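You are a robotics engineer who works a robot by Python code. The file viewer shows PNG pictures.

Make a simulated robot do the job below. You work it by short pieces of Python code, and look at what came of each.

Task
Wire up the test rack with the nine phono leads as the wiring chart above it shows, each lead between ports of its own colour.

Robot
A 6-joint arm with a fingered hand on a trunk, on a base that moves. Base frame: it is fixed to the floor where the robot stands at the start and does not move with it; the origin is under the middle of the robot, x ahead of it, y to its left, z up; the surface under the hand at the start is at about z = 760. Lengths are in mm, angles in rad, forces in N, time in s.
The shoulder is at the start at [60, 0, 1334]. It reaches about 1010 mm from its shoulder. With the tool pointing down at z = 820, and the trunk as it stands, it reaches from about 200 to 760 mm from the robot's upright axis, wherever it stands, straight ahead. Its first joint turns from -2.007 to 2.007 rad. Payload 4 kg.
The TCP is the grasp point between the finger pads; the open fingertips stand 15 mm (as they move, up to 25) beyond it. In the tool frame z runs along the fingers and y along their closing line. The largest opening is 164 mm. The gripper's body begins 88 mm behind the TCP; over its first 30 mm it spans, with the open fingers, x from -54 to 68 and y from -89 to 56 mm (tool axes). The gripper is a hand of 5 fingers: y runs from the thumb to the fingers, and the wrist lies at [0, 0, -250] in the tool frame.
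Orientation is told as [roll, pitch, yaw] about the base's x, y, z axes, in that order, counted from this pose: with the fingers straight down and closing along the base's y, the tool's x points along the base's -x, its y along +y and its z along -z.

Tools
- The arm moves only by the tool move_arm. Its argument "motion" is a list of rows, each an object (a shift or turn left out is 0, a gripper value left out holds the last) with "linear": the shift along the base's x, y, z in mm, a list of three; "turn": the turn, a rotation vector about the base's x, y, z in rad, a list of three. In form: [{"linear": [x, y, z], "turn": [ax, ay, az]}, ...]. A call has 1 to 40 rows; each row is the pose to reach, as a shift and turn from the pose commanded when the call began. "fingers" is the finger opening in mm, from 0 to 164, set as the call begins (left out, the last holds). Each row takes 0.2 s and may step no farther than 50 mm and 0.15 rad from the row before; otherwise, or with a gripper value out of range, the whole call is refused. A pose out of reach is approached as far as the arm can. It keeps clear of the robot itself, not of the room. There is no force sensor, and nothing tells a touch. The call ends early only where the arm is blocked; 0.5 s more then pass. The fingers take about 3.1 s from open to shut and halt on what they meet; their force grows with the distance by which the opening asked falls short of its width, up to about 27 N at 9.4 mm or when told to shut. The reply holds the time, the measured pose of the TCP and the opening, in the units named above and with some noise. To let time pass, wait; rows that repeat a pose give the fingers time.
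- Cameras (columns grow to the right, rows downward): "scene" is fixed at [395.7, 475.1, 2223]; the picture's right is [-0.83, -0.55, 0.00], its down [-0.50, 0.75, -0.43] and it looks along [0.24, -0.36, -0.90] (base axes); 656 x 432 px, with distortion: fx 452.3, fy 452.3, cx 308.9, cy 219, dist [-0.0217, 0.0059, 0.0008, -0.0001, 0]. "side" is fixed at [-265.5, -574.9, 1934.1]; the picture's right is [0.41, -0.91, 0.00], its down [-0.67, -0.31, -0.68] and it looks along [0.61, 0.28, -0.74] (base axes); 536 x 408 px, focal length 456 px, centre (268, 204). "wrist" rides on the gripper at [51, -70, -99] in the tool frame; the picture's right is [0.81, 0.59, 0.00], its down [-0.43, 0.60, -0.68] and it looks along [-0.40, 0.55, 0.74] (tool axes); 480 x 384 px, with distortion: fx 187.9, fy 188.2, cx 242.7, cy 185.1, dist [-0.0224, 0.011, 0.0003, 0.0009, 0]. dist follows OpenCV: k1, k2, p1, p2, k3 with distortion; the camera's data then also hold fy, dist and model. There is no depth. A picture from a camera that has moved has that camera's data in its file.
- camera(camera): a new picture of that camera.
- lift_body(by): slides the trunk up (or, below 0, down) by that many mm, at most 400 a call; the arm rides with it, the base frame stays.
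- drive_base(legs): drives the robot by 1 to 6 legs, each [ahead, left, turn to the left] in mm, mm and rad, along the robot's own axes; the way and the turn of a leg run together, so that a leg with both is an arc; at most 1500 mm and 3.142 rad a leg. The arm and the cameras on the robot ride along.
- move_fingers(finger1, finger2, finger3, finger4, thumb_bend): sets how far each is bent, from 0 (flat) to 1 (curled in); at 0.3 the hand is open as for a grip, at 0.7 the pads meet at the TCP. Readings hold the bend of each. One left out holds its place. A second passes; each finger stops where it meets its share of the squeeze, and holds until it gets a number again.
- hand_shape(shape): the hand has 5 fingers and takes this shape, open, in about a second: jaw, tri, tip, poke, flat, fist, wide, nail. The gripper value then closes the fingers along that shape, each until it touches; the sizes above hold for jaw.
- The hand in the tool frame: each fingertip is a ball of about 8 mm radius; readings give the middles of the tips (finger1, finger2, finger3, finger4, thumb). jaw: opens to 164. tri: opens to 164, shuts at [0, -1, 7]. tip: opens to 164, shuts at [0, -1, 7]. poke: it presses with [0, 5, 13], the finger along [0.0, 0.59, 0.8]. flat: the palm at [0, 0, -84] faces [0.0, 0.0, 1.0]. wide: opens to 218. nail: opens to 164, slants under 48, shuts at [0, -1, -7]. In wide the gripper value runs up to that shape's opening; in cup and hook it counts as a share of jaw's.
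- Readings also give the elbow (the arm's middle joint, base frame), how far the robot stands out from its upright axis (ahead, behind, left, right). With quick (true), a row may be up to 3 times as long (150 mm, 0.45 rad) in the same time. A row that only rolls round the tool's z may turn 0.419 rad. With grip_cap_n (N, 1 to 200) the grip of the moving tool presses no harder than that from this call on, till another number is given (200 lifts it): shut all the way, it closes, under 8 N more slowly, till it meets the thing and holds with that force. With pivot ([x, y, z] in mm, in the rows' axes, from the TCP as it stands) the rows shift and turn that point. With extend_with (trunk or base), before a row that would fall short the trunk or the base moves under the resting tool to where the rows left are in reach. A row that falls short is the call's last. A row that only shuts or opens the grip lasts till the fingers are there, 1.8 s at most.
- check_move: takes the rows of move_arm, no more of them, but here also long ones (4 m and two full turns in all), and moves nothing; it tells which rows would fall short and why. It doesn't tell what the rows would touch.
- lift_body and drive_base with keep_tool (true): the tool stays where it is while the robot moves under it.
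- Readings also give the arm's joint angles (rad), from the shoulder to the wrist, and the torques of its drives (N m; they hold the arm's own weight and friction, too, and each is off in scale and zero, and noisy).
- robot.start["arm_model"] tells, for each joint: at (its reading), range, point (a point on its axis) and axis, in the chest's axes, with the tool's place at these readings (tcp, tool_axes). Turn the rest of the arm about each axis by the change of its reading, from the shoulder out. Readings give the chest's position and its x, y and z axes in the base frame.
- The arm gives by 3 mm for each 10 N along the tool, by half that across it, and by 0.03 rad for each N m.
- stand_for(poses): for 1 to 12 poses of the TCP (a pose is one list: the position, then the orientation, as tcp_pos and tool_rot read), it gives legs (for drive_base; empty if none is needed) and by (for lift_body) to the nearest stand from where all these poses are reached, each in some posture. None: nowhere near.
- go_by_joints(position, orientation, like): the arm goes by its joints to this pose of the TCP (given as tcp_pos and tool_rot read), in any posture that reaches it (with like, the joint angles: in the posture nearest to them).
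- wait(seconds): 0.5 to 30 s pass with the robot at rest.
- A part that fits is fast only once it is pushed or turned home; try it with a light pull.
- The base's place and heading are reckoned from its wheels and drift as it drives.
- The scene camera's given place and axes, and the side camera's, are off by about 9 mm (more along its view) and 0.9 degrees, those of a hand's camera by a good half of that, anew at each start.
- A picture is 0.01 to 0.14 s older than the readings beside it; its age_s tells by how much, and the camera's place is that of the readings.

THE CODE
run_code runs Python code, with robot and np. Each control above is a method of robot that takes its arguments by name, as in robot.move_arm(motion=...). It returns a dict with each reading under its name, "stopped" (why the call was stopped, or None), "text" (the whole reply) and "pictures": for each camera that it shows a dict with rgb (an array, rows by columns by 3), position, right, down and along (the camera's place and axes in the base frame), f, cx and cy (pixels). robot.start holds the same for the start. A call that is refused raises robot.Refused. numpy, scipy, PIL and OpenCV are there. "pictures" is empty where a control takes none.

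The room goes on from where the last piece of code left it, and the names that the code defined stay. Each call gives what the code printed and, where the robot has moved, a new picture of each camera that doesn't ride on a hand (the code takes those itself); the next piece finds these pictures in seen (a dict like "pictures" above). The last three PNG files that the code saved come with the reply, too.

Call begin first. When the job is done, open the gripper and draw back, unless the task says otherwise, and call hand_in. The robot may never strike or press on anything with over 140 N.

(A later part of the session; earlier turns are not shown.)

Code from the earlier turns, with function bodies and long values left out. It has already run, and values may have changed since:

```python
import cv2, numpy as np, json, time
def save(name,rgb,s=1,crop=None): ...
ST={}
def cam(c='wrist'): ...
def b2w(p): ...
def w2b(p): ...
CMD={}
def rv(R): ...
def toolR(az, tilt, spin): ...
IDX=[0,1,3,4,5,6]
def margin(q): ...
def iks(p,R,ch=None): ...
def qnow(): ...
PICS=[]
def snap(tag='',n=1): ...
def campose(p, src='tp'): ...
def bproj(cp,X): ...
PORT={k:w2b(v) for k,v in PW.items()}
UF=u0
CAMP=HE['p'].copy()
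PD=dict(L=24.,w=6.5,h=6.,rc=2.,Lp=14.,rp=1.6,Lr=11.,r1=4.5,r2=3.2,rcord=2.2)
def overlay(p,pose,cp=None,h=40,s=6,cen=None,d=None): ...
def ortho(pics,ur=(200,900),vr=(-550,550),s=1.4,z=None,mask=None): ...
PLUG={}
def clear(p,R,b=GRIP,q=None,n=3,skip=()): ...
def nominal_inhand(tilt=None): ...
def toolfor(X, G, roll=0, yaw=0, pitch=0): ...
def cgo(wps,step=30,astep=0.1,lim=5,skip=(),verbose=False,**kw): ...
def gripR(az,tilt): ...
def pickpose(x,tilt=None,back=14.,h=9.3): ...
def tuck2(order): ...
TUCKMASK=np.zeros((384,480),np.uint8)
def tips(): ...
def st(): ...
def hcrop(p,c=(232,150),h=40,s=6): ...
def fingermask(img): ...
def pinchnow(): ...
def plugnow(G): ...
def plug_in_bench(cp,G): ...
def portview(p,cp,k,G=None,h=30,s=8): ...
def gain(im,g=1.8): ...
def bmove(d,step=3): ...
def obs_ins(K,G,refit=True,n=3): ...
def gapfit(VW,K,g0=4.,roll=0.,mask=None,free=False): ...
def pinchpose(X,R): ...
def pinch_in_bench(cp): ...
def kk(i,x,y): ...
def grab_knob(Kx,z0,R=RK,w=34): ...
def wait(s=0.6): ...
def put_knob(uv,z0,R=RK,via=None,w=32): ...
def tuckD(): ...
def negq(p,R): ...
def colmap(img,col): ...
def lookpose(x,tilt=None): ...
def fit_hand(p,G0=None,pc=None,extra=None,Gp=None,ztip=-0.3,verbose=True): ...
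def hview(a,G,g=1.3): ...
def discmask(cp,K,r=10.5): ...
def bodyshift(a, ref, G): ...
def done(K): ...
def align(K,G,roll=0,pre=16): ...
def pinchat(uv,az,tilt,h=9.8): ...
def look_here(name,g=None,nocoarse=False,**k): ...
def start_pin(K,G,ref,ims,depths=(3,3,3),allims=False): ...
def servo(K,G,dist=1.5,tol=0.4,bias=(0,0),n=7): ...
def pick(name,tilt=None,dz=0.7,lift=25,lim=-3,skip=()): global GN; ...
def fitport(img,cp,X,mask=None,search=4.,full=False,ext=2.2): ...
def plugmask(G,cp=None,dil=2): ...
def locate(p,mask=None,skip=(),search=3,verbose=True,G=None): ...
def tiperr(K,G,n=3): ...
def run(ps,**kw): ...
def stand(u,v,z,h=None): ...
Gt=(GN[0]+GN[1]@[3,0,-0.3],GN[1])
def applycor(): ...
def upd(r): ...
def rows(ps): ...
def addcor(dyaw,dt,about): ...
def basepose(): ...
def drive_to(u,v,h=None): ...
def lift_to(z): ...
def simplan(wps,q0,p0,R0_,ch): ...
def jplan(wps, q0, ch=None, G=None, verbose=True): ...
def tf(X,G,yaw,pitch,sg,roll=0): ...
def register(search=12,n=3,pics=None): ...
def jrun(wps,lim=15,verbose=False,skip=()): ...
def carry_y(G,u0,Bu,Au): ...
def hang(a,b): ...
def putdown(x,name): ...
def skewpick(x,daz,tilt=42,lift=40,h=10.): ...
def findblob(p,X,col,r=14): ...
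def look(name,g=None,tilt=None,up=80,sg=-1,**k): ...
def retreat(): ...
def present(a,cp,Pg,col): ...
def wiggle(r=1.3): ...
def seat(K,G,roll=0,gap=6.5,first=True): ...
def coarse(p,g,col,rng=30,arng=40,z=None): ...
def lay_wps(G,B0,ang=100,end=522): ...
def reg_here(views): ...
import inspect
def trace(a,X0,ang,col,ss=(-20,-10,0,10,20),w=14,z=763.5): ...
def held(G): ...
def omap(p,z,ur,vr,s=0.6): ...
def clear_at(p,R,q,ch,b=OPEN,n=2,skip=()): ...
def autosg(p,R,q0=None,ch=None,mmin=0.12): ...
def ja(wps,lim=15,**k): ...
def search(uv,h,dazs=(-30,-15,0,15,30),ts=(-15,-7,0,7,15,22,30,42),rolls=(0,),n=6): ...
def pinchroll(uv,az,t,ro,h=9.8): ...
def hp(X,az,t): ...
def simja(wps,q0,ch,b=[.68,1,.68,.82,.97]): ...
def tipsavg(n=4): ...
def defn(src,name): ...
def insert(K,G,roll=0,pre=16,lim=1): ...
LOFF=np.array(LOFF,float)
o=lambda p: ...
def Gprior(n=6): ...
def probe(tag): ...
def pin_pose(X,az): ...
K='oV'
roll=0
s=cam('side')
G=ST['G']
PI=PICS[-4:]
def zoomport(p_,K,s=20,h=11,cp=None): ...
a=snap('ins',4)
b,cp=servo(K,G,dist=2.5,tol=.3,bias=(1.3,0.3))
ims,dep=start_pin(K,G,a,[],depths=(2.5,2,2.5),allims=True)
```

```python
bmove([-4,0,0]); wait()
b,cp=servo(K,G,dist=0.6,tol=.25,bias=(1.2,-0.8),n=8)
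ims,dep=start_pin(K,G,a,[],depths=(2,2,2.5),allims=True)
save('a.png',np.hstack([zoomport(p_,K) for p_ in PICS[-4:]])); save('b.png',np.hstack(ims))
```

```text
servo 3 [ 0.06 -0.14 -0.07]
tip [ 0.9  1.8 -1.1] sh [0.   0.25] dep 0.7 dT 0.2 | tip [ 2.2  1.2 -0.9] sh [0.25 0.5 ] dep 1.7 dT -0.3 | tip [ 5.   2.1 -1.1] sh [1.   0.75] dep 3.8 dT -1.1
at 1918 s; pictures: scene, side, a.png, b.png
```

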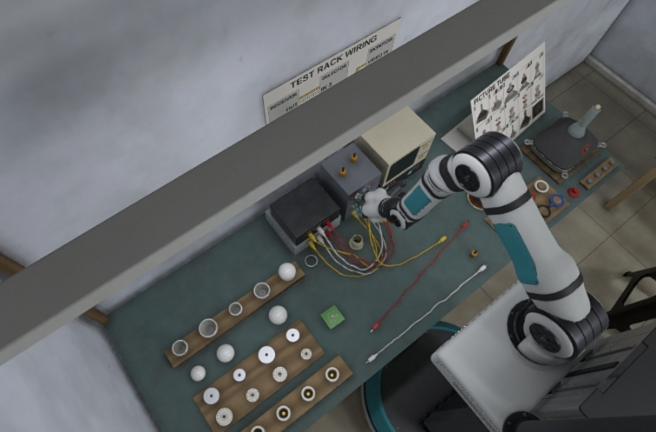

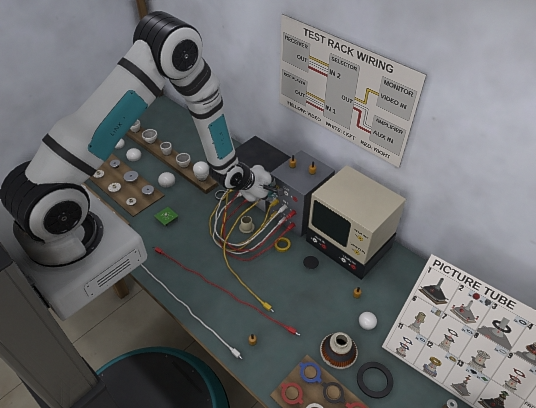

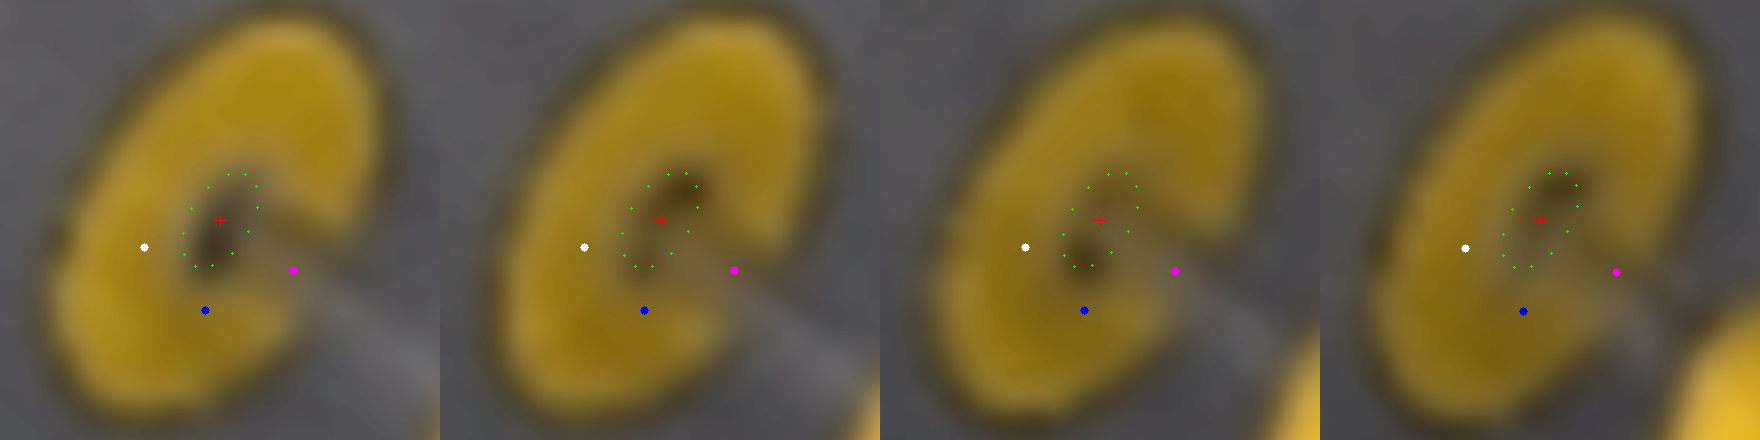

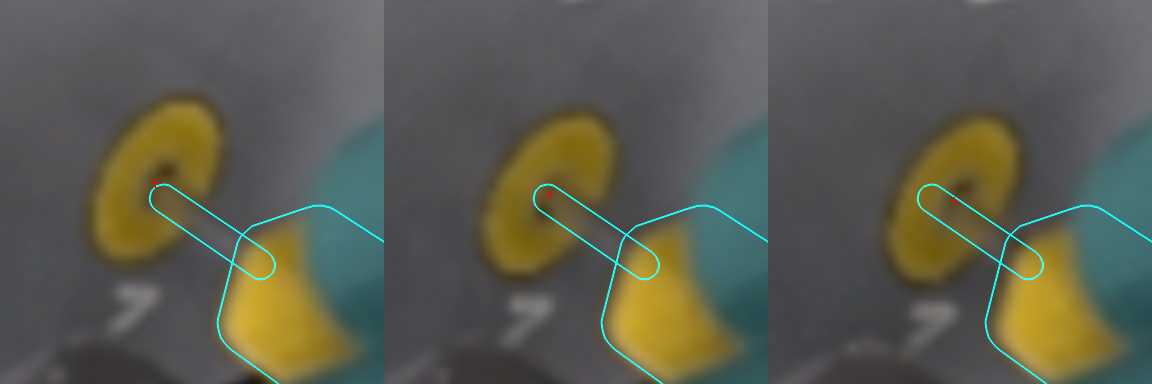

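```python
ims,dep=start_pin(K,G,a,[],depths=(2.5,2.5))
if dep<5: raise RuntimeError('shallow')
i2,Pg=seat(K,G,0); save('a.png',np.hstack(ims+i2)); print(Pg[0]-PORT[K])
if Pg[0][0]-UF>-1.5: done(K)
save('b.png',cam()['rgb'],1.5)
```

```text
tip [ 6.6  1.8 -1. ] sh [1.75 1.  ] dep 4.6 dT -0.9 | tip [ 9.9  1.2 -0.8] sh [2.25 1.5 ] dep 7.2 dT -1.5
behind [-38.3  -0.3   0.7] | [-37.9  -0.    2.6] F3 s13 | [-36.9  -0.8   1.7] F6 s14 | wig | [-34.   -0.4   2.7] F4 s14 | [-35.1  -0.6   1.7] F7 s14 | wig | [-31.2  -0.2   1.2] F-1 s14 | [-30.9  -0.2   1. ] F0 s14 | [-28.9   1.1   3.2] F16 s16
gap 0.93 roll 10.8 pitch -1.5 yaw 1.0 rms 3.4
[-0.932  0.     0.   ]
at 1949 s; pictures: scene, side, a.png, b.png
```

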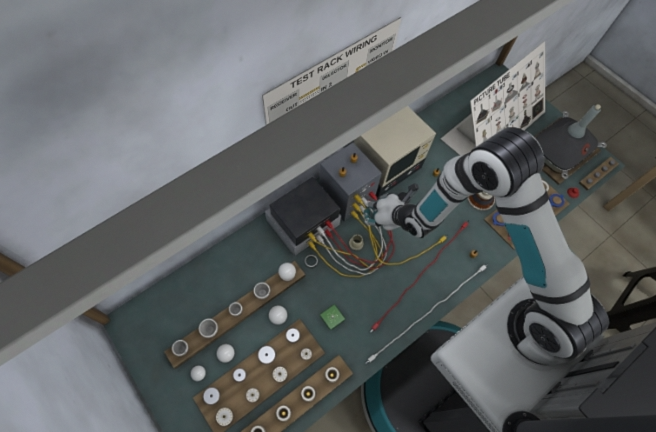

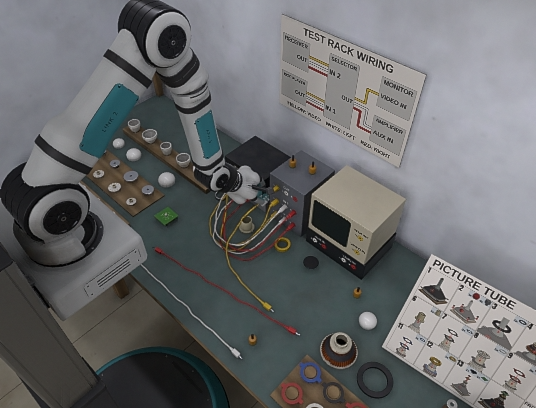

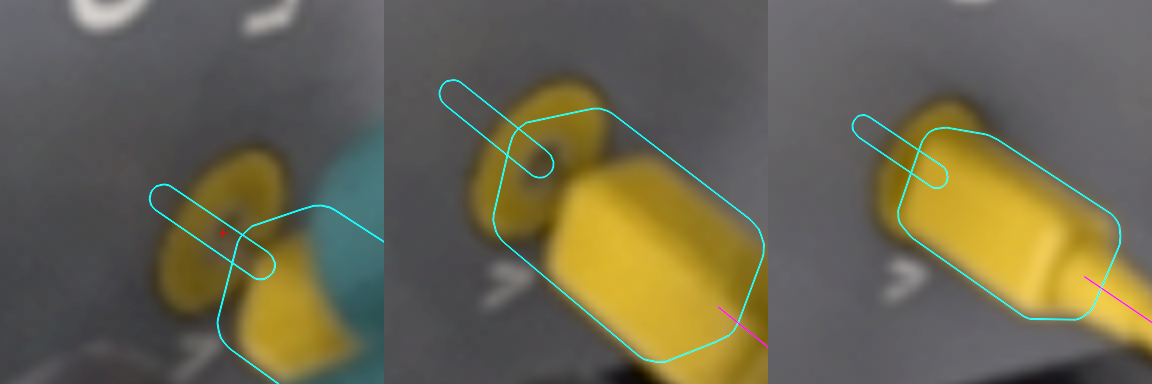

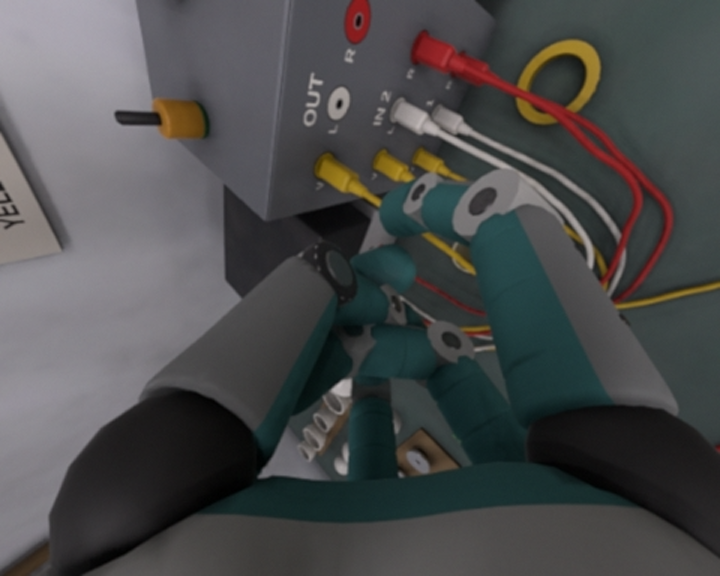

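```python
LOFF[:]=0
cgo([(CMD['p']+b2w([-20,0,60]),None)],lim=0)
p,R=b2w([626,10,962]),toolR(0,20,126); print(clear(p,R,ST['bend']),w2b(p+R@CAMP))
ja([(p+b2w([-15,0,40]),R)],lim=10); cgo([(p,R)],lim=8); wait(); a=snap('top',6); cp=locate(a,mask=TUCKMASK)
save('b.png',a['rgb'],2)
def topgap(a,cp,K,roll=0):
    Pg=gapfit([(a,cp)],K,0.5,roll,mask=TUCKMASK); return gain(overlay(a,(PORT[K],Pg[1]),cp,h=26,s=8),1.4)
save('a.png',np.hstack([topgap(a,cp,'oV',5),topgap(a,cp,'i2L',16),topgap(a,cp,'i2R',16)]))
```

```text
[(19.7, 'coV', 17), (25.6, 'sel', 50), (30.7, 'poV', 53)] [ 519.618    6.546 1026.949]
loc [ 0.06 -0.38 -0.03] [ 2.9 -0.1 -4.8] [('aL', 0.11, np.float64(0.04)), ('aR', 0.05, np.float64(0.06)), ('tL', 0.07, np.float64(0.04)), ('tR', 0.08, np.float64(0.08))]
gap 0.50 roll 5.0 pitch 0.0 yaw 0.0 rms 0.0
gap -0.67 roll 15.8 pitch -2.2 yaw -0.6 rms 7.3
gap -0.75 roll 10.4 pitch -0.6 yaw 0.3 rms 2.7
at 1956 s; pictures: scene, side, b.png, a.png
```

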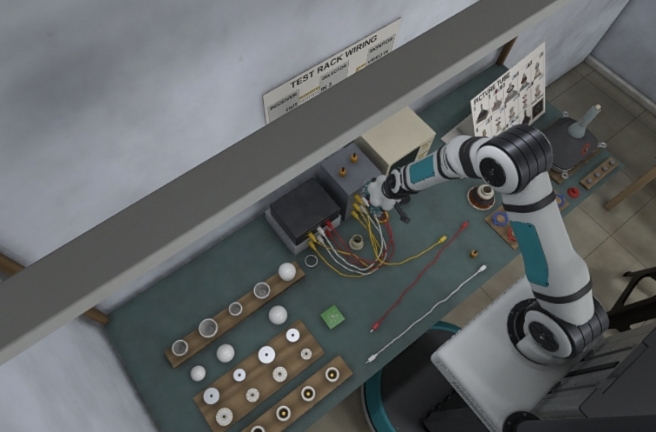

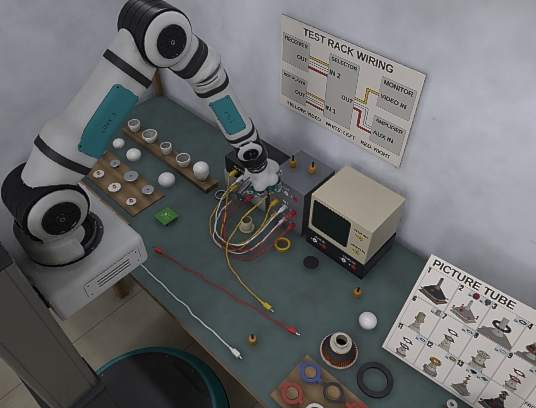

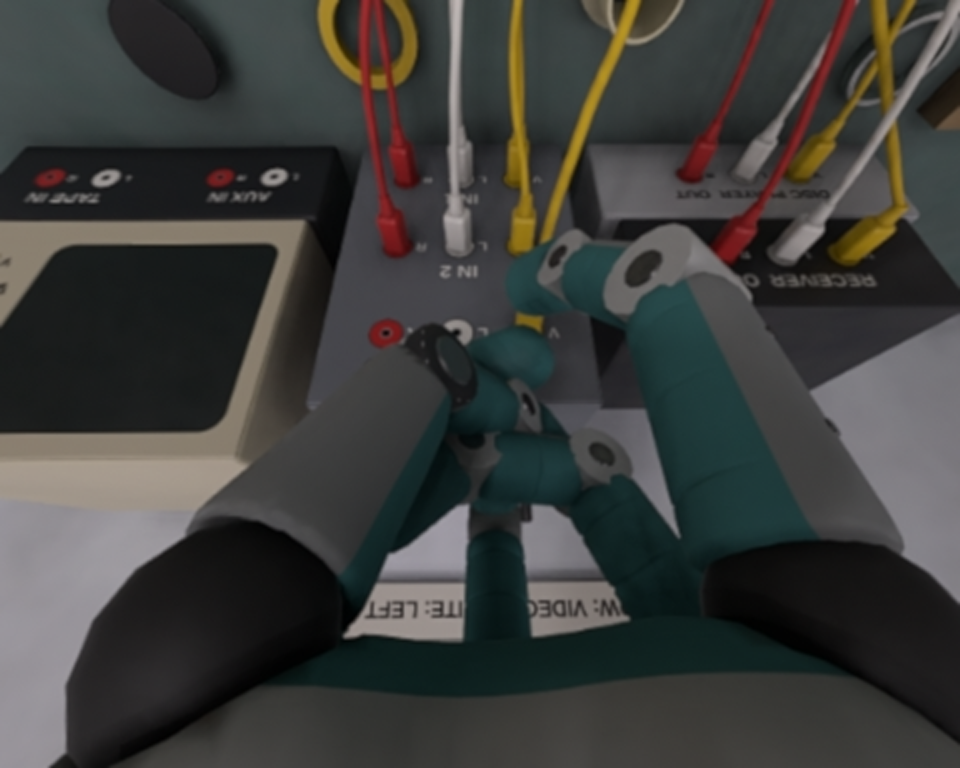

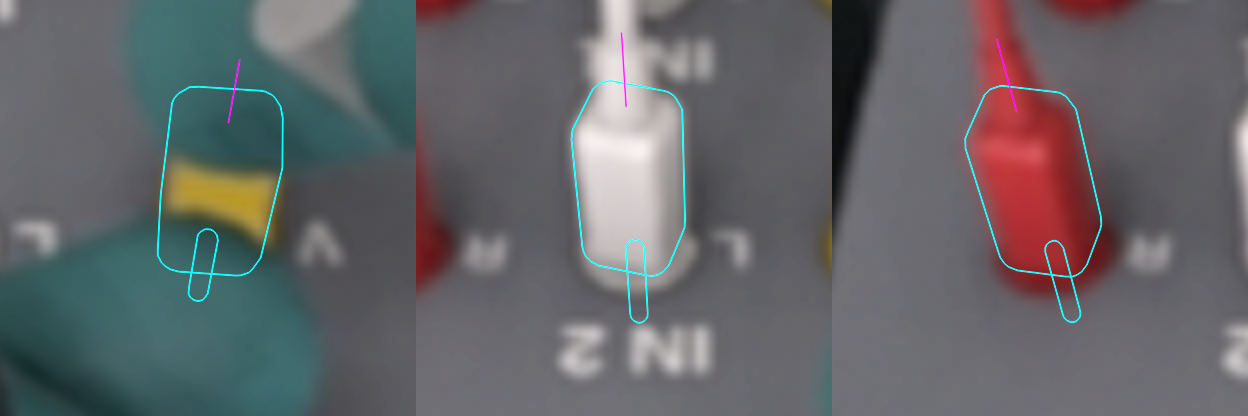

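```python
p,R=b2w([626,15,965]),toolR(0,20,-54); print(clear(p,R,ST['bend']),w2b(p+R@CAMP),[(q[IDX].round(2).tolist(),round(float(margin(q)),2)) for q in iks(p,R)])
cgo([(CMD['p']+b2w([-25,0,50]),None)],lim=8)
ja([(p+b2w([-25,0,50]),R)],lim=12,verbose=True); cgo([(p,R)],lim=8); wait(); a=snap('top',6); cp=locate(a,mask=TUCKMASK)
save('b.png',a['rgb'],2)
save('a.png',np.hstack([gain(overlay(a,(PORT[k],np.eye(3)),cp,h=26,s=8),1.4) for k in ('oV','i2L','i2R')]))
```

```text
[(24.1, 'coV', 53), (30.5, 'sel', 15), (35.8, 'poV', 17)] [ 665.744   18.454 1083.135] [([0.06, 0.78, 1.96, 0.31, 0.06, 2.16], 0.61), ([0.06, 0.78, 1.96, -2.83, -0.06, -0.99], 0.03)]
   [ 601.   15. 1015.] [0.07 0.62 2.08 0.19 0.1  2.28] m 0.49 elbow [ 307.   26. 1598.]
no ports
at 1971 s; pictures: scene, side, b.png, a.png
```

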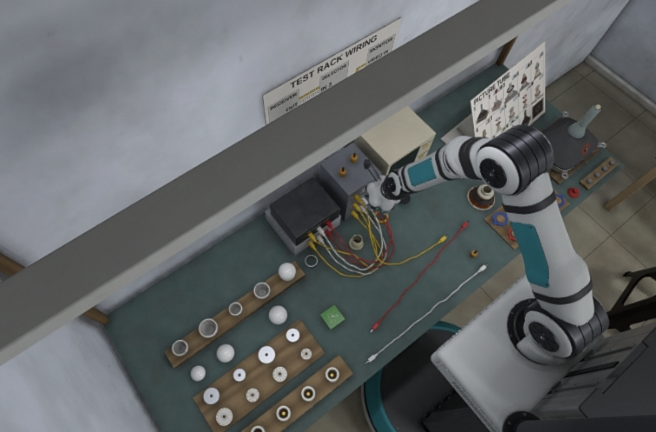

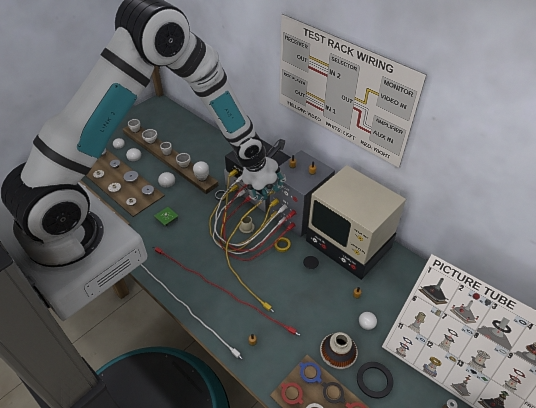

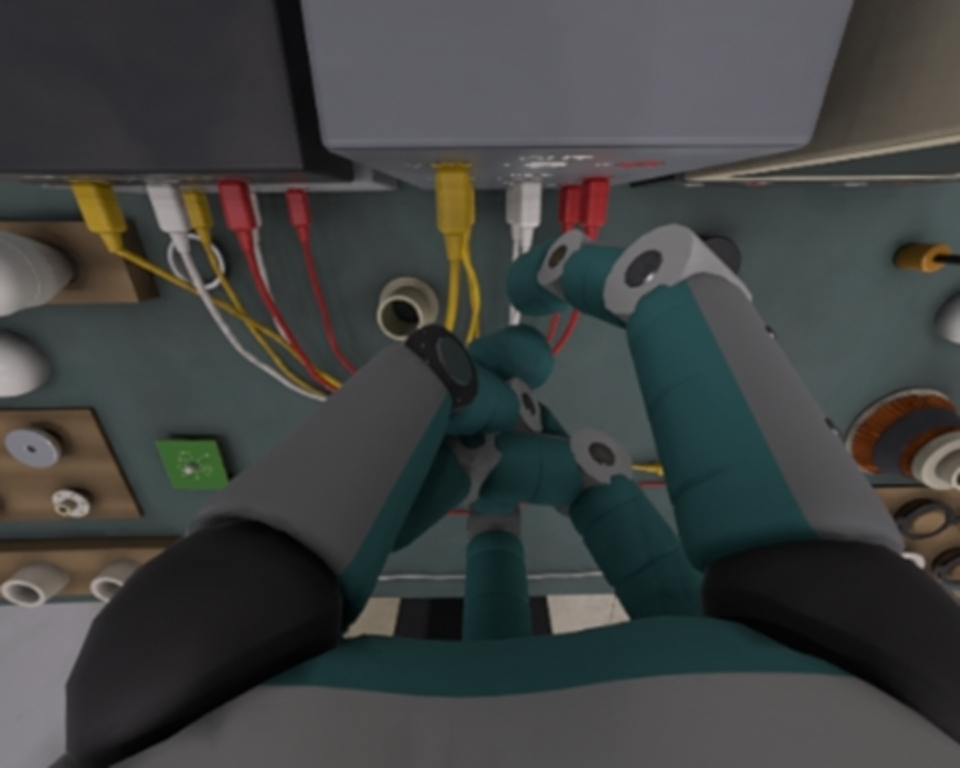

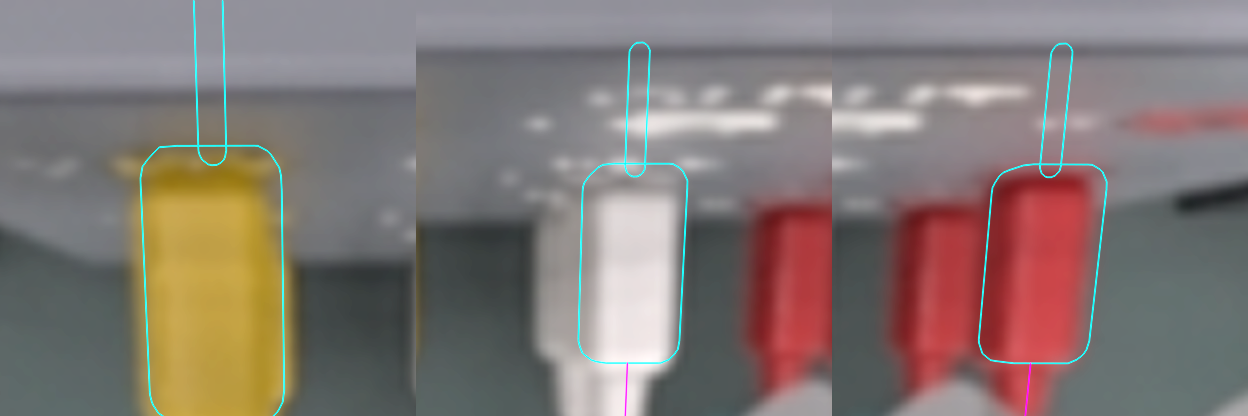

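```python
def rectop(a,cp,K,s=8,dz=4.):
    u=np.arange(8,-42,-1/s); v=np.arange(14,-14,-1/s); X=PORT[K]+np.stack([u[:,None]+0*v,v[None,:]+0*u[:,None],np.full((len(u),len(v)),dz)],-1)
    uv=bproj(cp,X).astype(np.float32); im=gain(cv2.remap(a['rgb'],uv[...,0],uv[...,1],cv2.INTER_LANCZOS4),1.4).copy()
    for uu in (0,-PD['L']):
        y=int((8-uu)*s); im[y,:25]=(0,255,255); im[y,-25:]=(0,255,255)
    cv2.putText(im,K,(4,20),0,.7,(255,255,0),2); return im
save('a.png',np.hstack([rectop(a,cp,k) for k in ('rV','rL','rR','oV','i2L','i2R')]))
```

```text
at 1971 s; pictures: a.png
```

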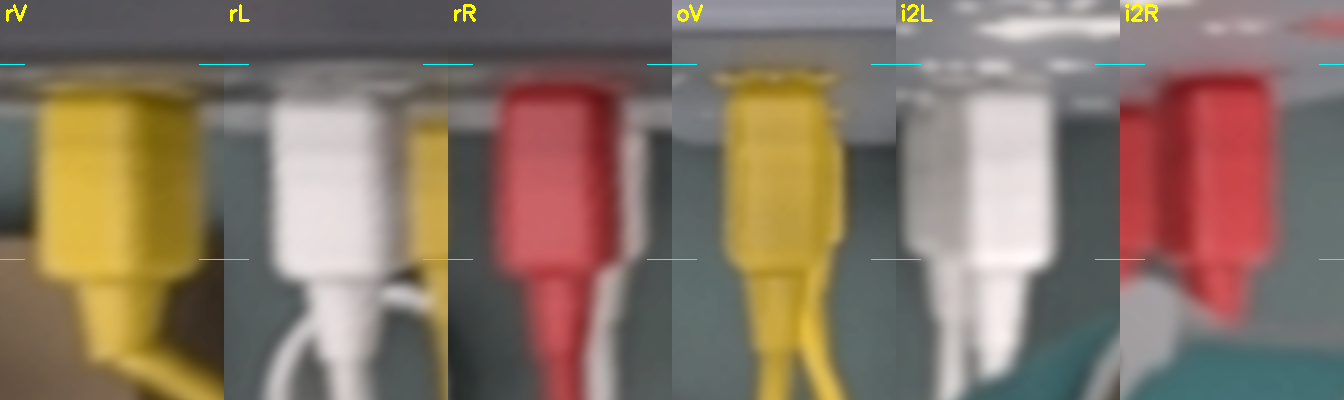

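```python
cgo([(CMD['p']+b2w([-25,0,50]),None)],lim=8)
ja([(b2w([590,15,1050]),toolR(0,25,60)),(b2w([590,15,1050]),toolR(0,28,150))],lim=15); print(qnow().round(2),clear(CMD['p'],CMD['R'],ST['bend'],qnow()))
drive_to(5,-110)
RP=reg_here([([590,-30,1000],0,25,150),([590,-150,960],0,25,150),([590,-270,950],0,25,150)])
save('a.png',np.hstack([p['rgb'] for p in RP])); print(w2b(basepose()[0]))
m=ortho([cam('scene')],ur=(221,720),vr=(-349,400),s=1.2); save('b.png',m)
```

```text
[ 0.08  0.5   0.    2.22 -0.4  -0.08 -0.7 ] [(38.1, 'beam', 126), (109.6, 'sel', 53), (112.2, 'coV', 17)]
base [   5.473 -106.648    0.81 ] -0.31275929587420453 None
reg [-0.257 -0.084 -0.019 -0.005] sd [0.293 0.148 0.27  0.002] 12 med res 0.09 max 0.65
[   5.742 -103.378    0.791]
at 2005 s; pictures: scene, side, a.png, b.png
```

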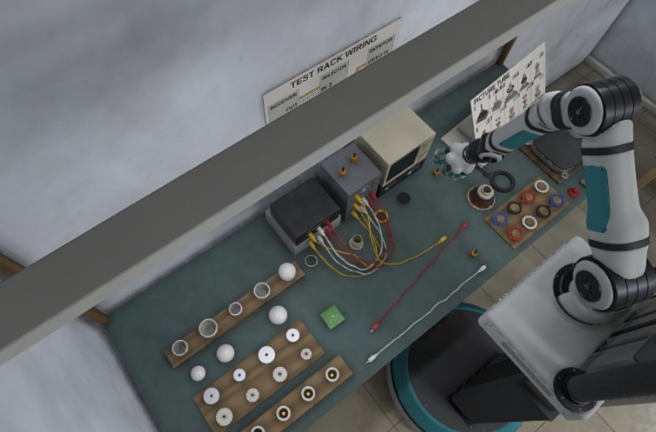

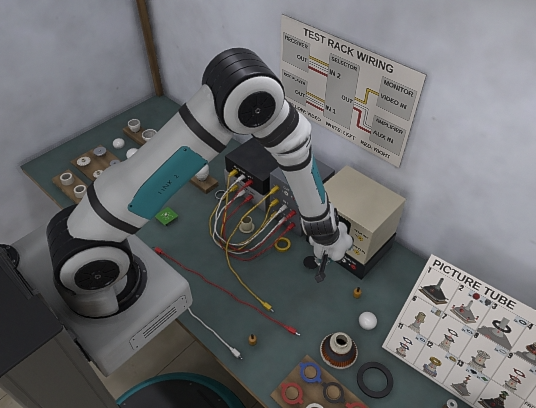

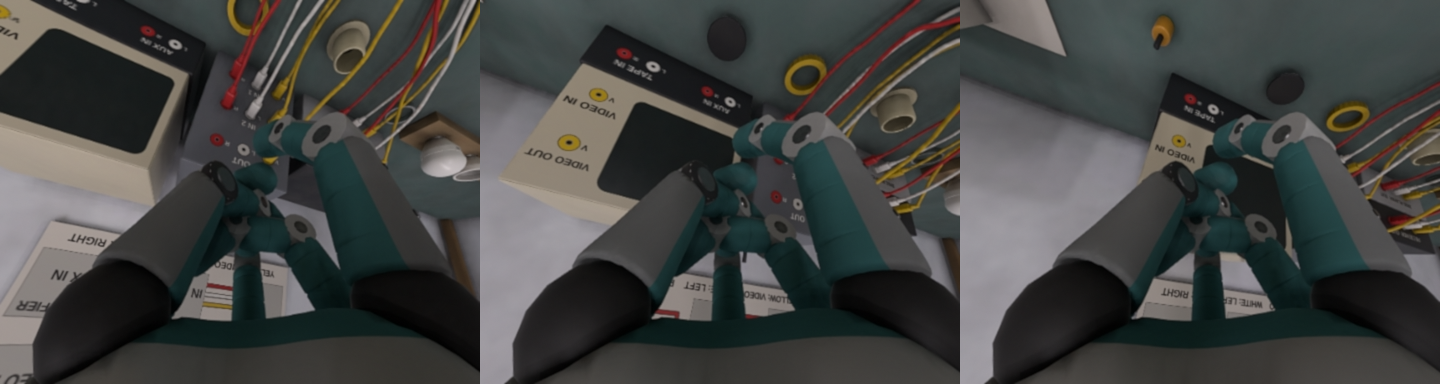

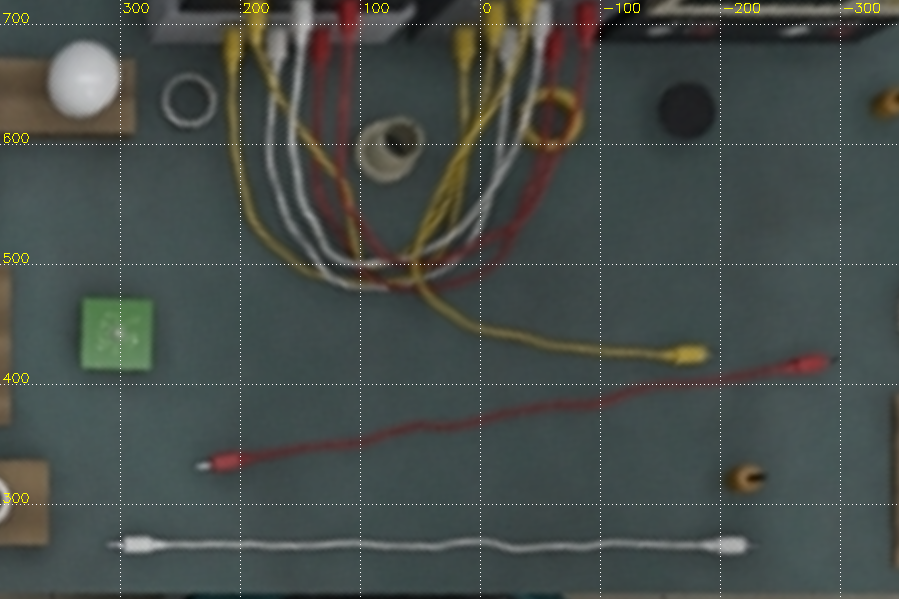

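```python
src=inspect.getsource(pick).replace("skip=()):","skip=(),op=.63):").replace("if abs(ST['bend'][0]-.63)>.005: mf(finger1=.63,finger3=.63)","if abs(ST['bend'][0]-op)>.005: mf(finger1=op,finger3=op)").replace("mf(finger1=.64,finger3=.64); bmove","mf(finger1=max(op,.64),finger3=max(op,.64)); bmove")
defn(src,'pick')
jrun([(*pinchat([520,-170],-30,42,h=170),-1)],lim=15)
im=look('y2b',g=np.array([425,-175,np.radians(-90)]),up=50,rng=12,arng=16); st(); save('a.png',im)
x=PLUG['y2b']; print(trace(PICS[-1],x[:2]-[24,0],x[2],'r',ss=(-10,0,10),w=10))
print([clear(*toolfor(PORT['mV']+[-d,0,0],Gt,0),ST['bend'],autosg(*toolfor(PORT['mV']+[-d,0,0],Gt,0)),n=3) for d in (55,30,6)],autosg(*toolfor(PORT['mV']+[-20,0,0],Gt,0)))
```

```text
y2b [ 422.72  -170.961   -1.556] -89.1 was [ 425.    -175.      -1.571] 3.1 1
[(-0.2, 'table', 17), (70.9, 'knob3', 11), (118.3, 'disc', 41)]
bend [0.64, 1.0, 0.64, 0.82, 0.94] f1,f3 [18.8, -5.8, 6.3] [-12.9, 16.9, 6.2] err [0.4 1.2 1.2] [1. 7. 3.]
[[ 398.194 -160.968    0.981]
 [ 398.11  -170.97     0.976]
 [ 399.132 -180.956    0.977]]
[[(62.9, 'mon', 59), (70.8, 'knob4', 17), (97.9, 'coil', 5)], [(37.9, 'mon', 59), (68.9, 'knob4', 17), (102.6, 'chart', 118)], [(13.9, 'mon', 59), (72.3, 'knob4', 15), (92.6, 'chart', 118)]] [ 0.41   1.1    0.     1.854 -0.512 -0.566 -2.372]
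at 2017 s; pictures: scene, side, a.png
```

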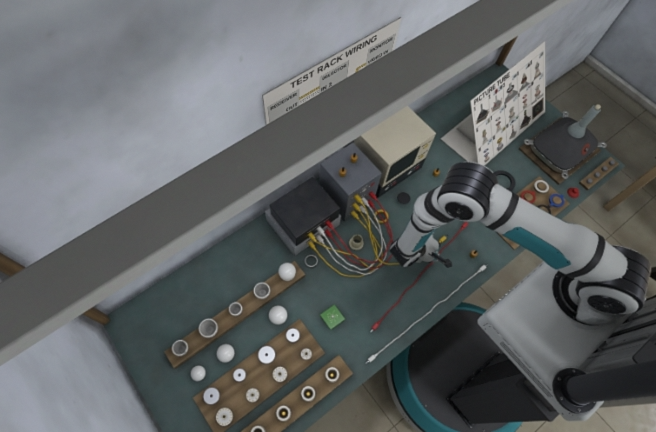

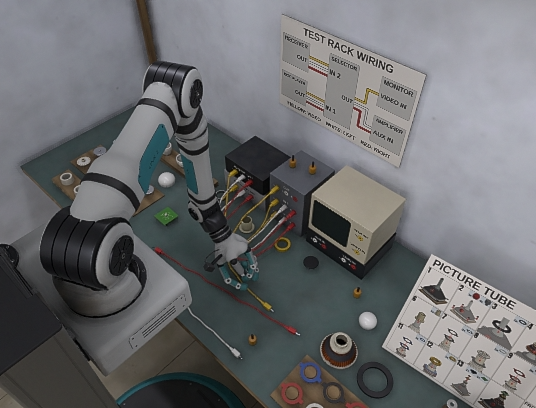

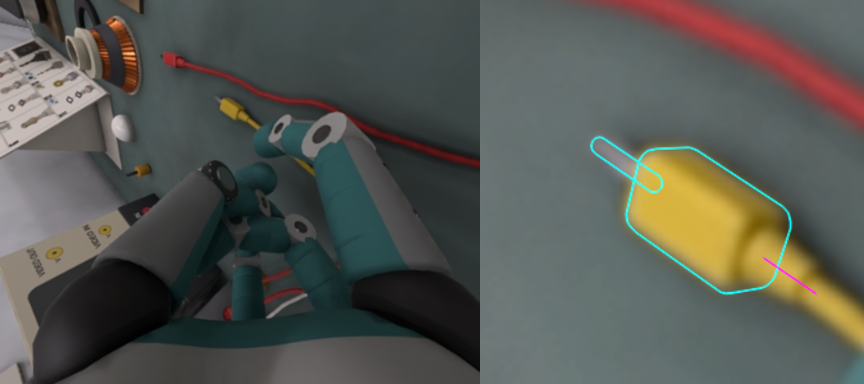

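```python
defn('''def insert(K,G,roll=0,pre=16,lim=1,Gp=None):
    LOFF[:]=0; LH.clear(); G0=G
    cgo([toolfor(PORT[K]+[-PD['Lp']-pre,0.8,22],G,roll)],step=15,lim=lim)
    cgo([toolfor(PORT[K]+[-PD['Lp']-pre,0.8,0.3],G,roll)],step=8,lim=lim); wait(1)
    a=snap('ins',4); cp=locate(a,verbose=True); LOFF[:]=LH[-1] if LH else 0; G=fit_hand(a,G,extra=discmask(cp,K),Gp=Gp)
    tipof=lambda g:(lambda P:P[0]+P[1][:,0]*PD['Lp'])(plug_in_bench(cp,g))
    P=plug_in_bench(cp,G); e=tipof(G)-PORT[K]; ax=P[1][:,0]; bias=np.clip(0.5*(tipof(G)-tipof(G0))[1:],-.7,.7)+[0.1,-0.1]; print('bias',bias.round(2))
    save('c.png',np.hstack([gain(portview(a,cp,K,g,h=24,s=8),1.6) for g in (G,G0)])); ST['G']=G; ST['ref']=a
    if np.abs(ax[1:]).max()>0.15 or np.abs(e[1:]).max()>5: raise RuntimeError('plug moved in the pinch %s %s'%(e,ax))
    Q=RV(b2w(np.cross(ax,[1,0,0]))); tipw=CMD['p']+CMD['R']@(G[0]+G[1][:,0]*PD['Lp'])
    go(tipw+Q@(CMD['p']-tipw)+b2w([-4,0,0]-e*[1,.7,.7]),Q@CMD['R'],step=5); wait()
    attempt(K,bias,roll)
''','insert')
defn('''def attempt(K,bias,roll):
    G=ST['G']; a=ST['ref']
    b,cp=servo(K,G,dist=1.3,tol=.3,bias=bias,n=8); LOFF[:]=np.mean(LH[-4:],0) if LH else 0
    ims,dep=start_pin(K,G,a,[],depths=(2.3,2.3,2.5))
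    if 1.6<dep<2.5 and np.linalg.norm(bodyshift(PICS[-1],a,G)[0])<2.5: ims,dep=start_pin(K,G,a,[],depths=(2,))
    z=np.hstack([zoomport(p_,K,s=16) for p_ in PICS[-4:]])
    if dep<2.5:
        bmove([-7,0,0]); save('a.png',z); raise RuntimeError('missed')
    ims,dep=start_pin(K,G,a,ims,depths=(2.5,2.5))
    if dep<4.3: save('a.png',np.hstack(ims)); save('b.png',z); raise RuntimeError('shallow')
    i2,Pg=seat(K,G,roll); save('a.png',np.hstack(ims[:2]+i2)); LOFF[:]=0
    if Pg[0][0]-UF>-1.5: done(K)
    else: raise RuntimeError('not home')
''','attempt')
G,im=pick('y2b',op=.645)
K='mV'; roll=0
cgo([(CMD['p']+b2w([15,0,70]),None)],step=15)
jrun([tf([500,-220,900],G,-50,0,-1),tf([575,-265,915],G,-15,0,-1),tf(PORT[K]+[-55,0,35],G,0,0,-1,roll)],lim=8); wait(); held(G)
a=snap('x',2); save('b.png',a['rgb'],1.5); s=cam('scene'); save('a.png',s['rgb'],4,(310,130,490,300))
```

```text
tips down [[405.6, -166.1, 770.4], [444.6, -165.6, 770.7]]
off -0.0 turn 3.2 0.68 0.68
bend [0.68, 1.0, 0.68, 0.82, 0.97] f1,f3 [11.0, -4.9, 8.3] [-9.0, 8.9, 7.1] err [1.6 1.1 2.7] [1. 1. 2.]
inhand: pinch at [-16.05   0.57   4.01] rpy [-0.4  1.7  2.2] tip [18.43  0.91 -0.99] px [224.26 140.66] rms 4.6
at 2036 s; pictures: scene, side, c.png, b.png, a.png
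```

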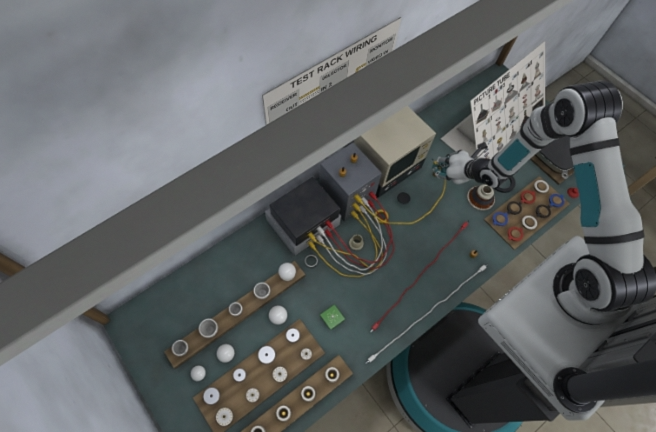

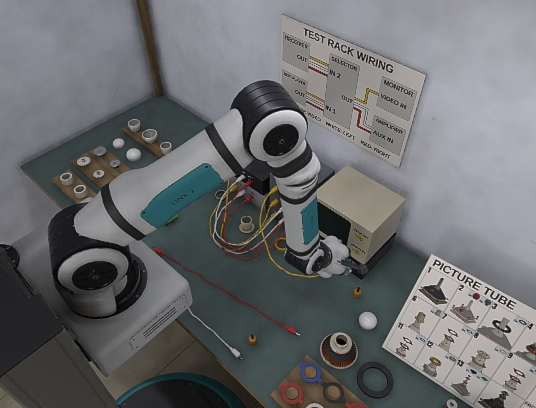

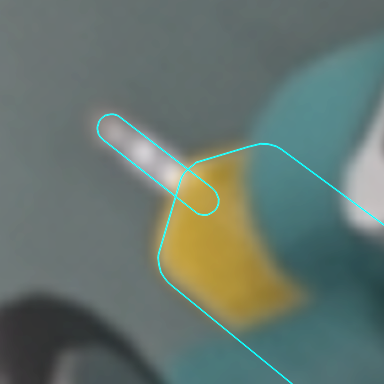

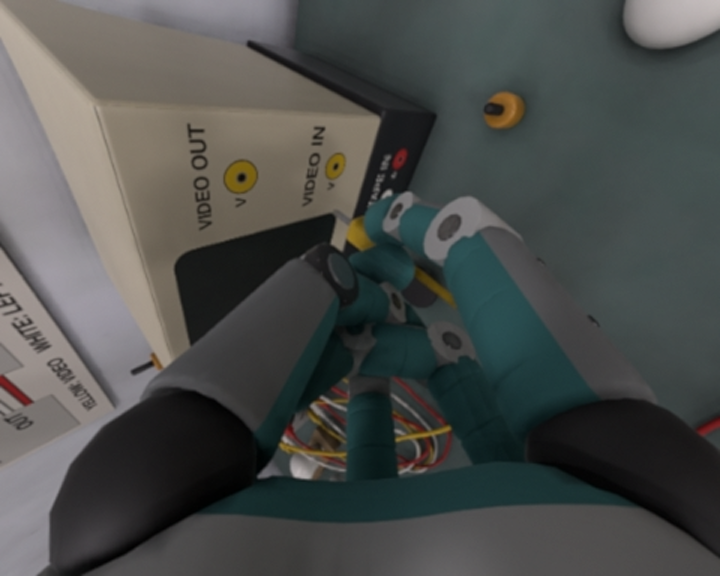

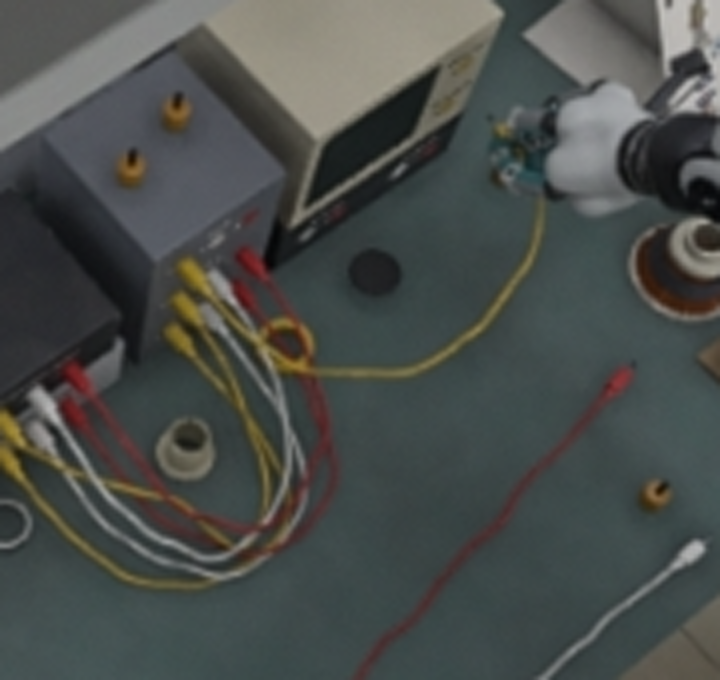

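```python
insert(K,G,0); save('b.png',cam()['rgb'],1.5)
```

```text
loc [0.47 0.47 0.53] [0.2 0.8 0.3] [('tR', 0.14, np.float64(0.05)), ('mV', 0.15, np.float64(0.1)), ('moV', 0.08, np.float64(0.09))]
inhand: pinch at [-18.68   0.34   4.65] rpy [-0.1 -1.9 -1.8] tip [21.3  -1.04  0.36] px [221.11 136.78] rms 7.0
bias [-0.6  0.6]
servo 2 [-0.26  0.25 -0.16]
tip [ 0.5 -0.8  0.6] sh [0. 0.] dep 0.5 dT -0.2 | tip [ 2.7 -1.2  0.7] sh [0.25 0.  ] dep 2.5 dT -0.3 | tip [ 5.3 -0.7  0.5] sh [1.25 0.25] dep 4.1 dT -0.7
tip [ 7.1 -1.1  0.8] sh [2.5 0.5] dep 4.5 dT -1.0 | tip [10.1 -0.4  0.7] sh [2.75 0.5 ] dep 7.3 dT -1.0
behind [-38.   -0.2   0.6] | [-37.9  -0.5   2.2] F4 s15 | [-37.7  -1.1   1.9] F7 s14 | wig | [-29.1   1.3   7.1] F7 s15
gap 0.82 roll -7.4 pitch -0.7 yaw 0.3 rms 10.5
at 2067 s; pictures: scene, side, c.png, a.png, b.png
```

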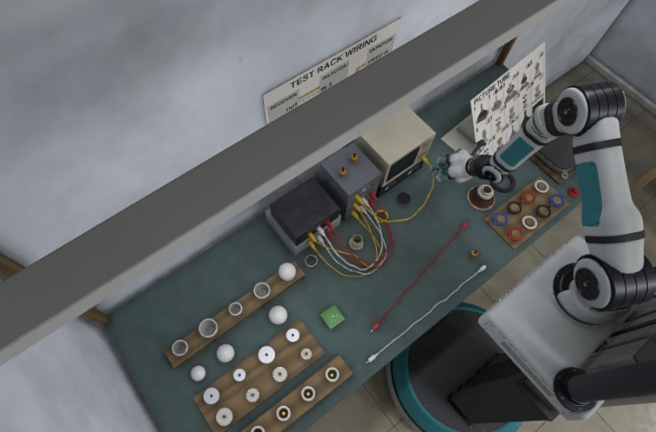

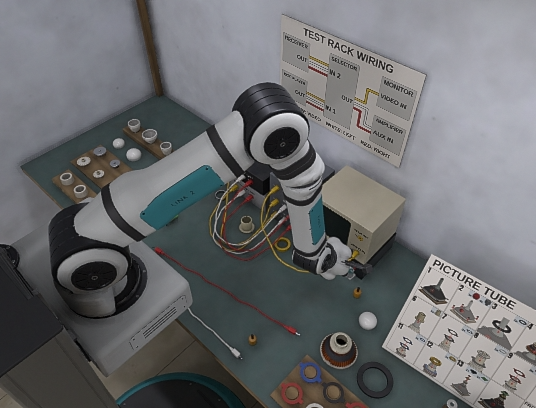

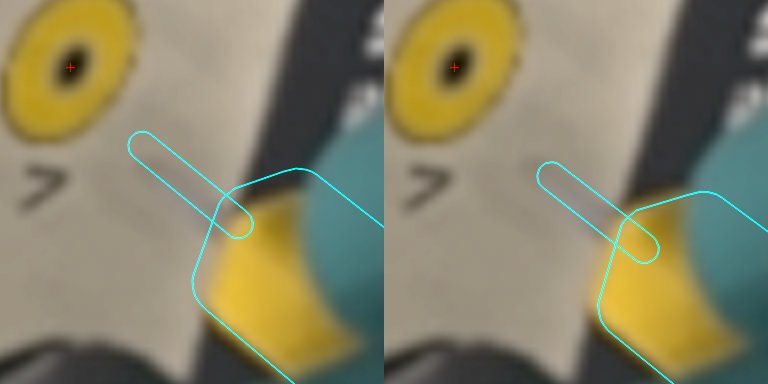

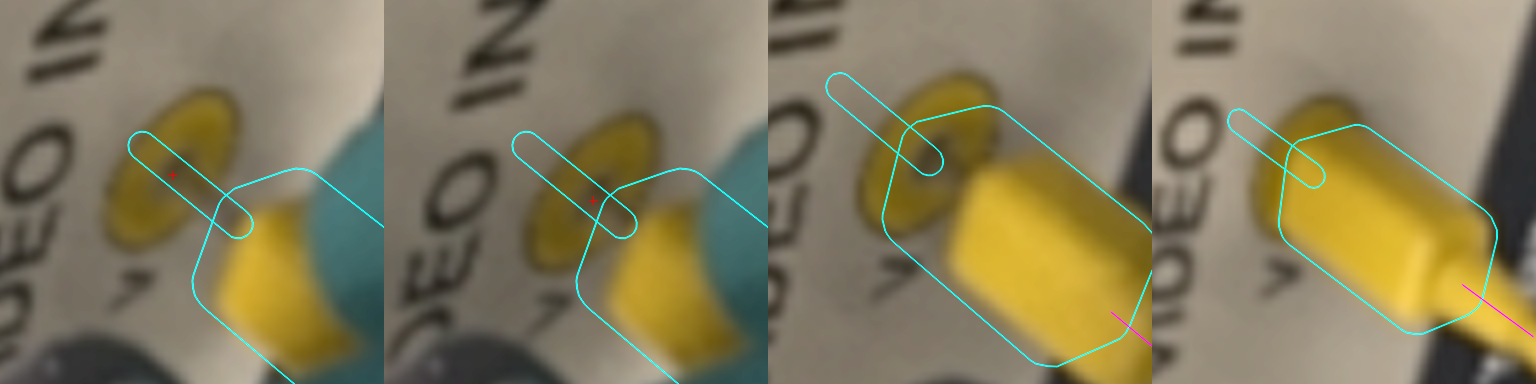

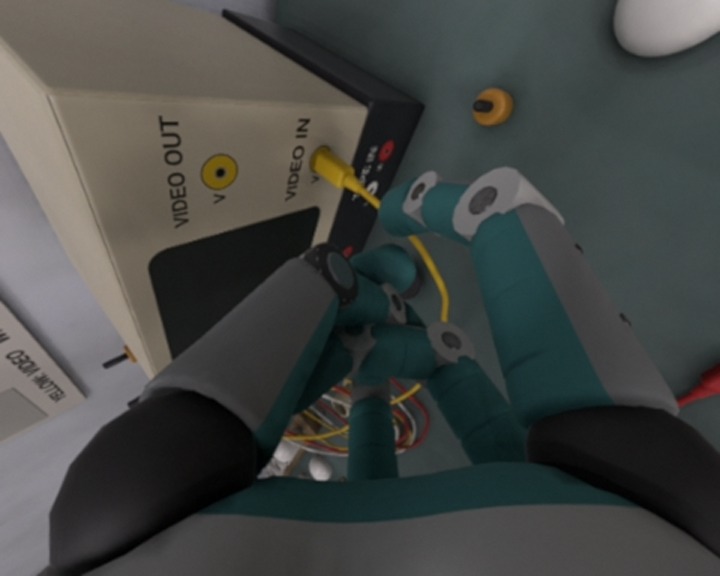

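```python
def topview(v,z,u=626,lim=8):
    p,R=b2w([u,v,z]),toolR(0,20,-54)
    q=autosg(p,R)
    if np.linalg.norm(rv(R@CMD['R'].T))>.2:
        pu=b2w([u-35,v,max(z+40,w2b(CMD['p'])[2])]); ja([(pu,toolR(0,25,100)),(pu,toolR(0,22,20)),(pu,R)],lim=12)
    cgo([(p,R)],lim=lim); wait(); a=snap('top',6); return a,campose(a)
cgo([(CMD['p']+b2w([-20,0,60]),None)],lim=0)
a,cp=topview(-290,925); save('b.png',a['rgb'],2); save('a.png',np.hstack([rectop(a,cp,k) for k in ('mV',)]+[rectop(a,cp,'mV',dz=0)]))
```

```text
at 2084 s; pictures: scene, side, b.png, a.png
```

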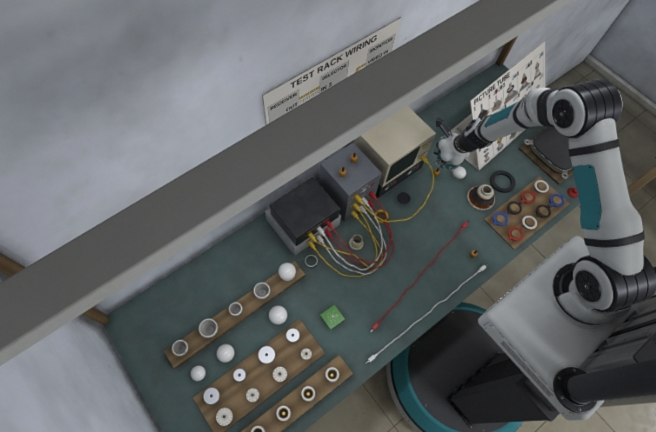

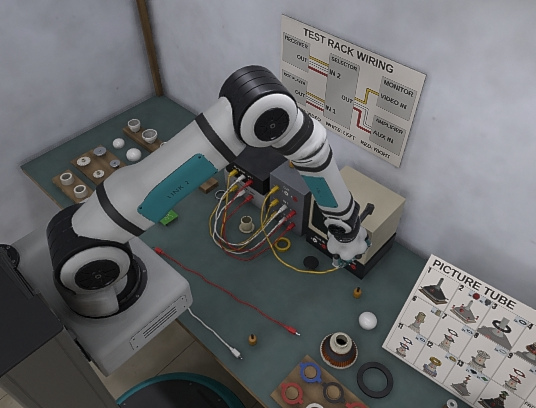

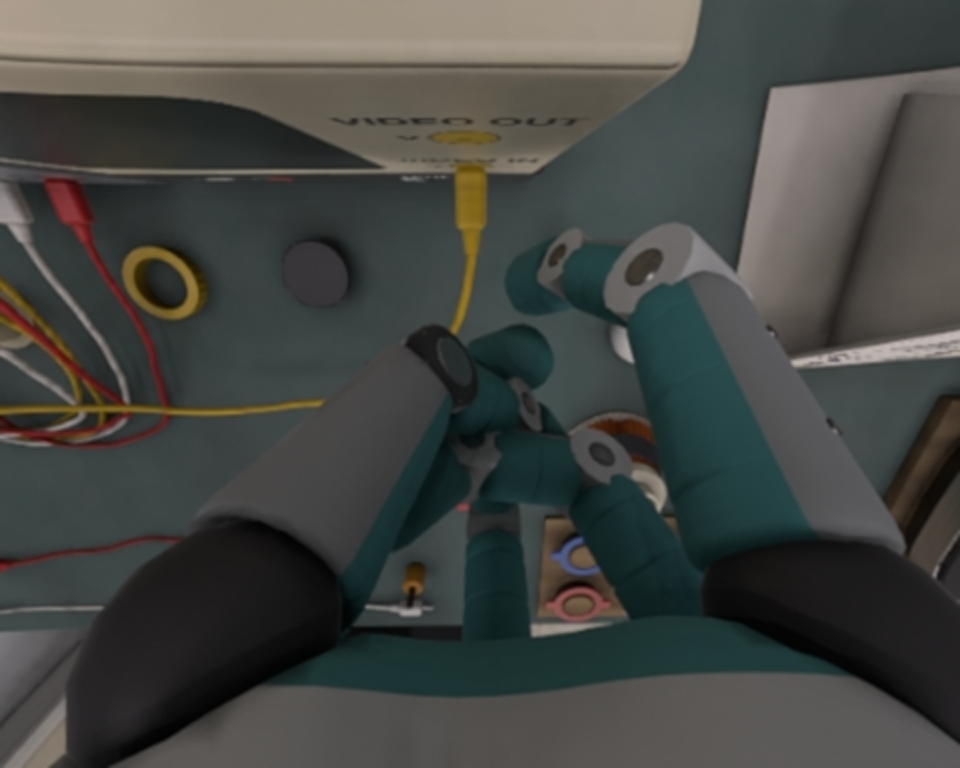

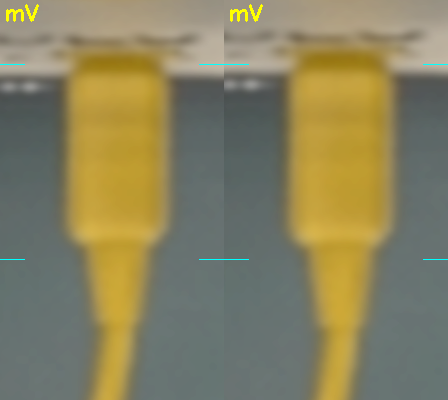

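```python
def untop():
    pu=CMD['p']+b2w([-35,0,50]); cgo([(pu,None)],lim=8); ja([(pu,toolR(0,22,20)),(pu,toolR(0,25,100)),(pu,toolR(0,28,170))],lim=12); jrun([(pu,gripR(0,42),-1)],lim=12)
untop(); print(qnow().round(2))
g=PLUG['w3b']; p,R=lookpose(g); print([(q[IDX].round(2).tolist(),round(float(margin(q)),2)) for pp in (p,p+[0,0,30],pickpose(g)[0]) for q in iks(pp,R) if q[5]<0])
jrun([(*pinchat([450,-170],-40,42,h=160),-1)],lim=15)
r=robot.check_move(motion=rows([(p+[0,0,30],R),(p,R),pickpose(g)])); print(r['text'])
```

```text
[ 0.48  0.8   0.    2.13 -0.63 -0.55 -2.33]
[([-0.62, 1.27, 2.23, 1.76, -0.59, -1.97], 0.34), ([-0.62, 1.18, 2.3, 1.79, -0.59, -2.01], 0.26), ([-0.34, 1.43, 2.17, 1.38, -0.7, -1.8], 0.4)]
every row is in reach
fingertips at the last pose, as now bent (base frame): [[171.0, -265.0, 770.0], [198.0, -250.0, 840.0], [207.0, -278.0, 770.0], [187.0, -256.0, 784.0], [214.0, -242.0, 789.0]]
at 2108 s; pictures: scene, side
```

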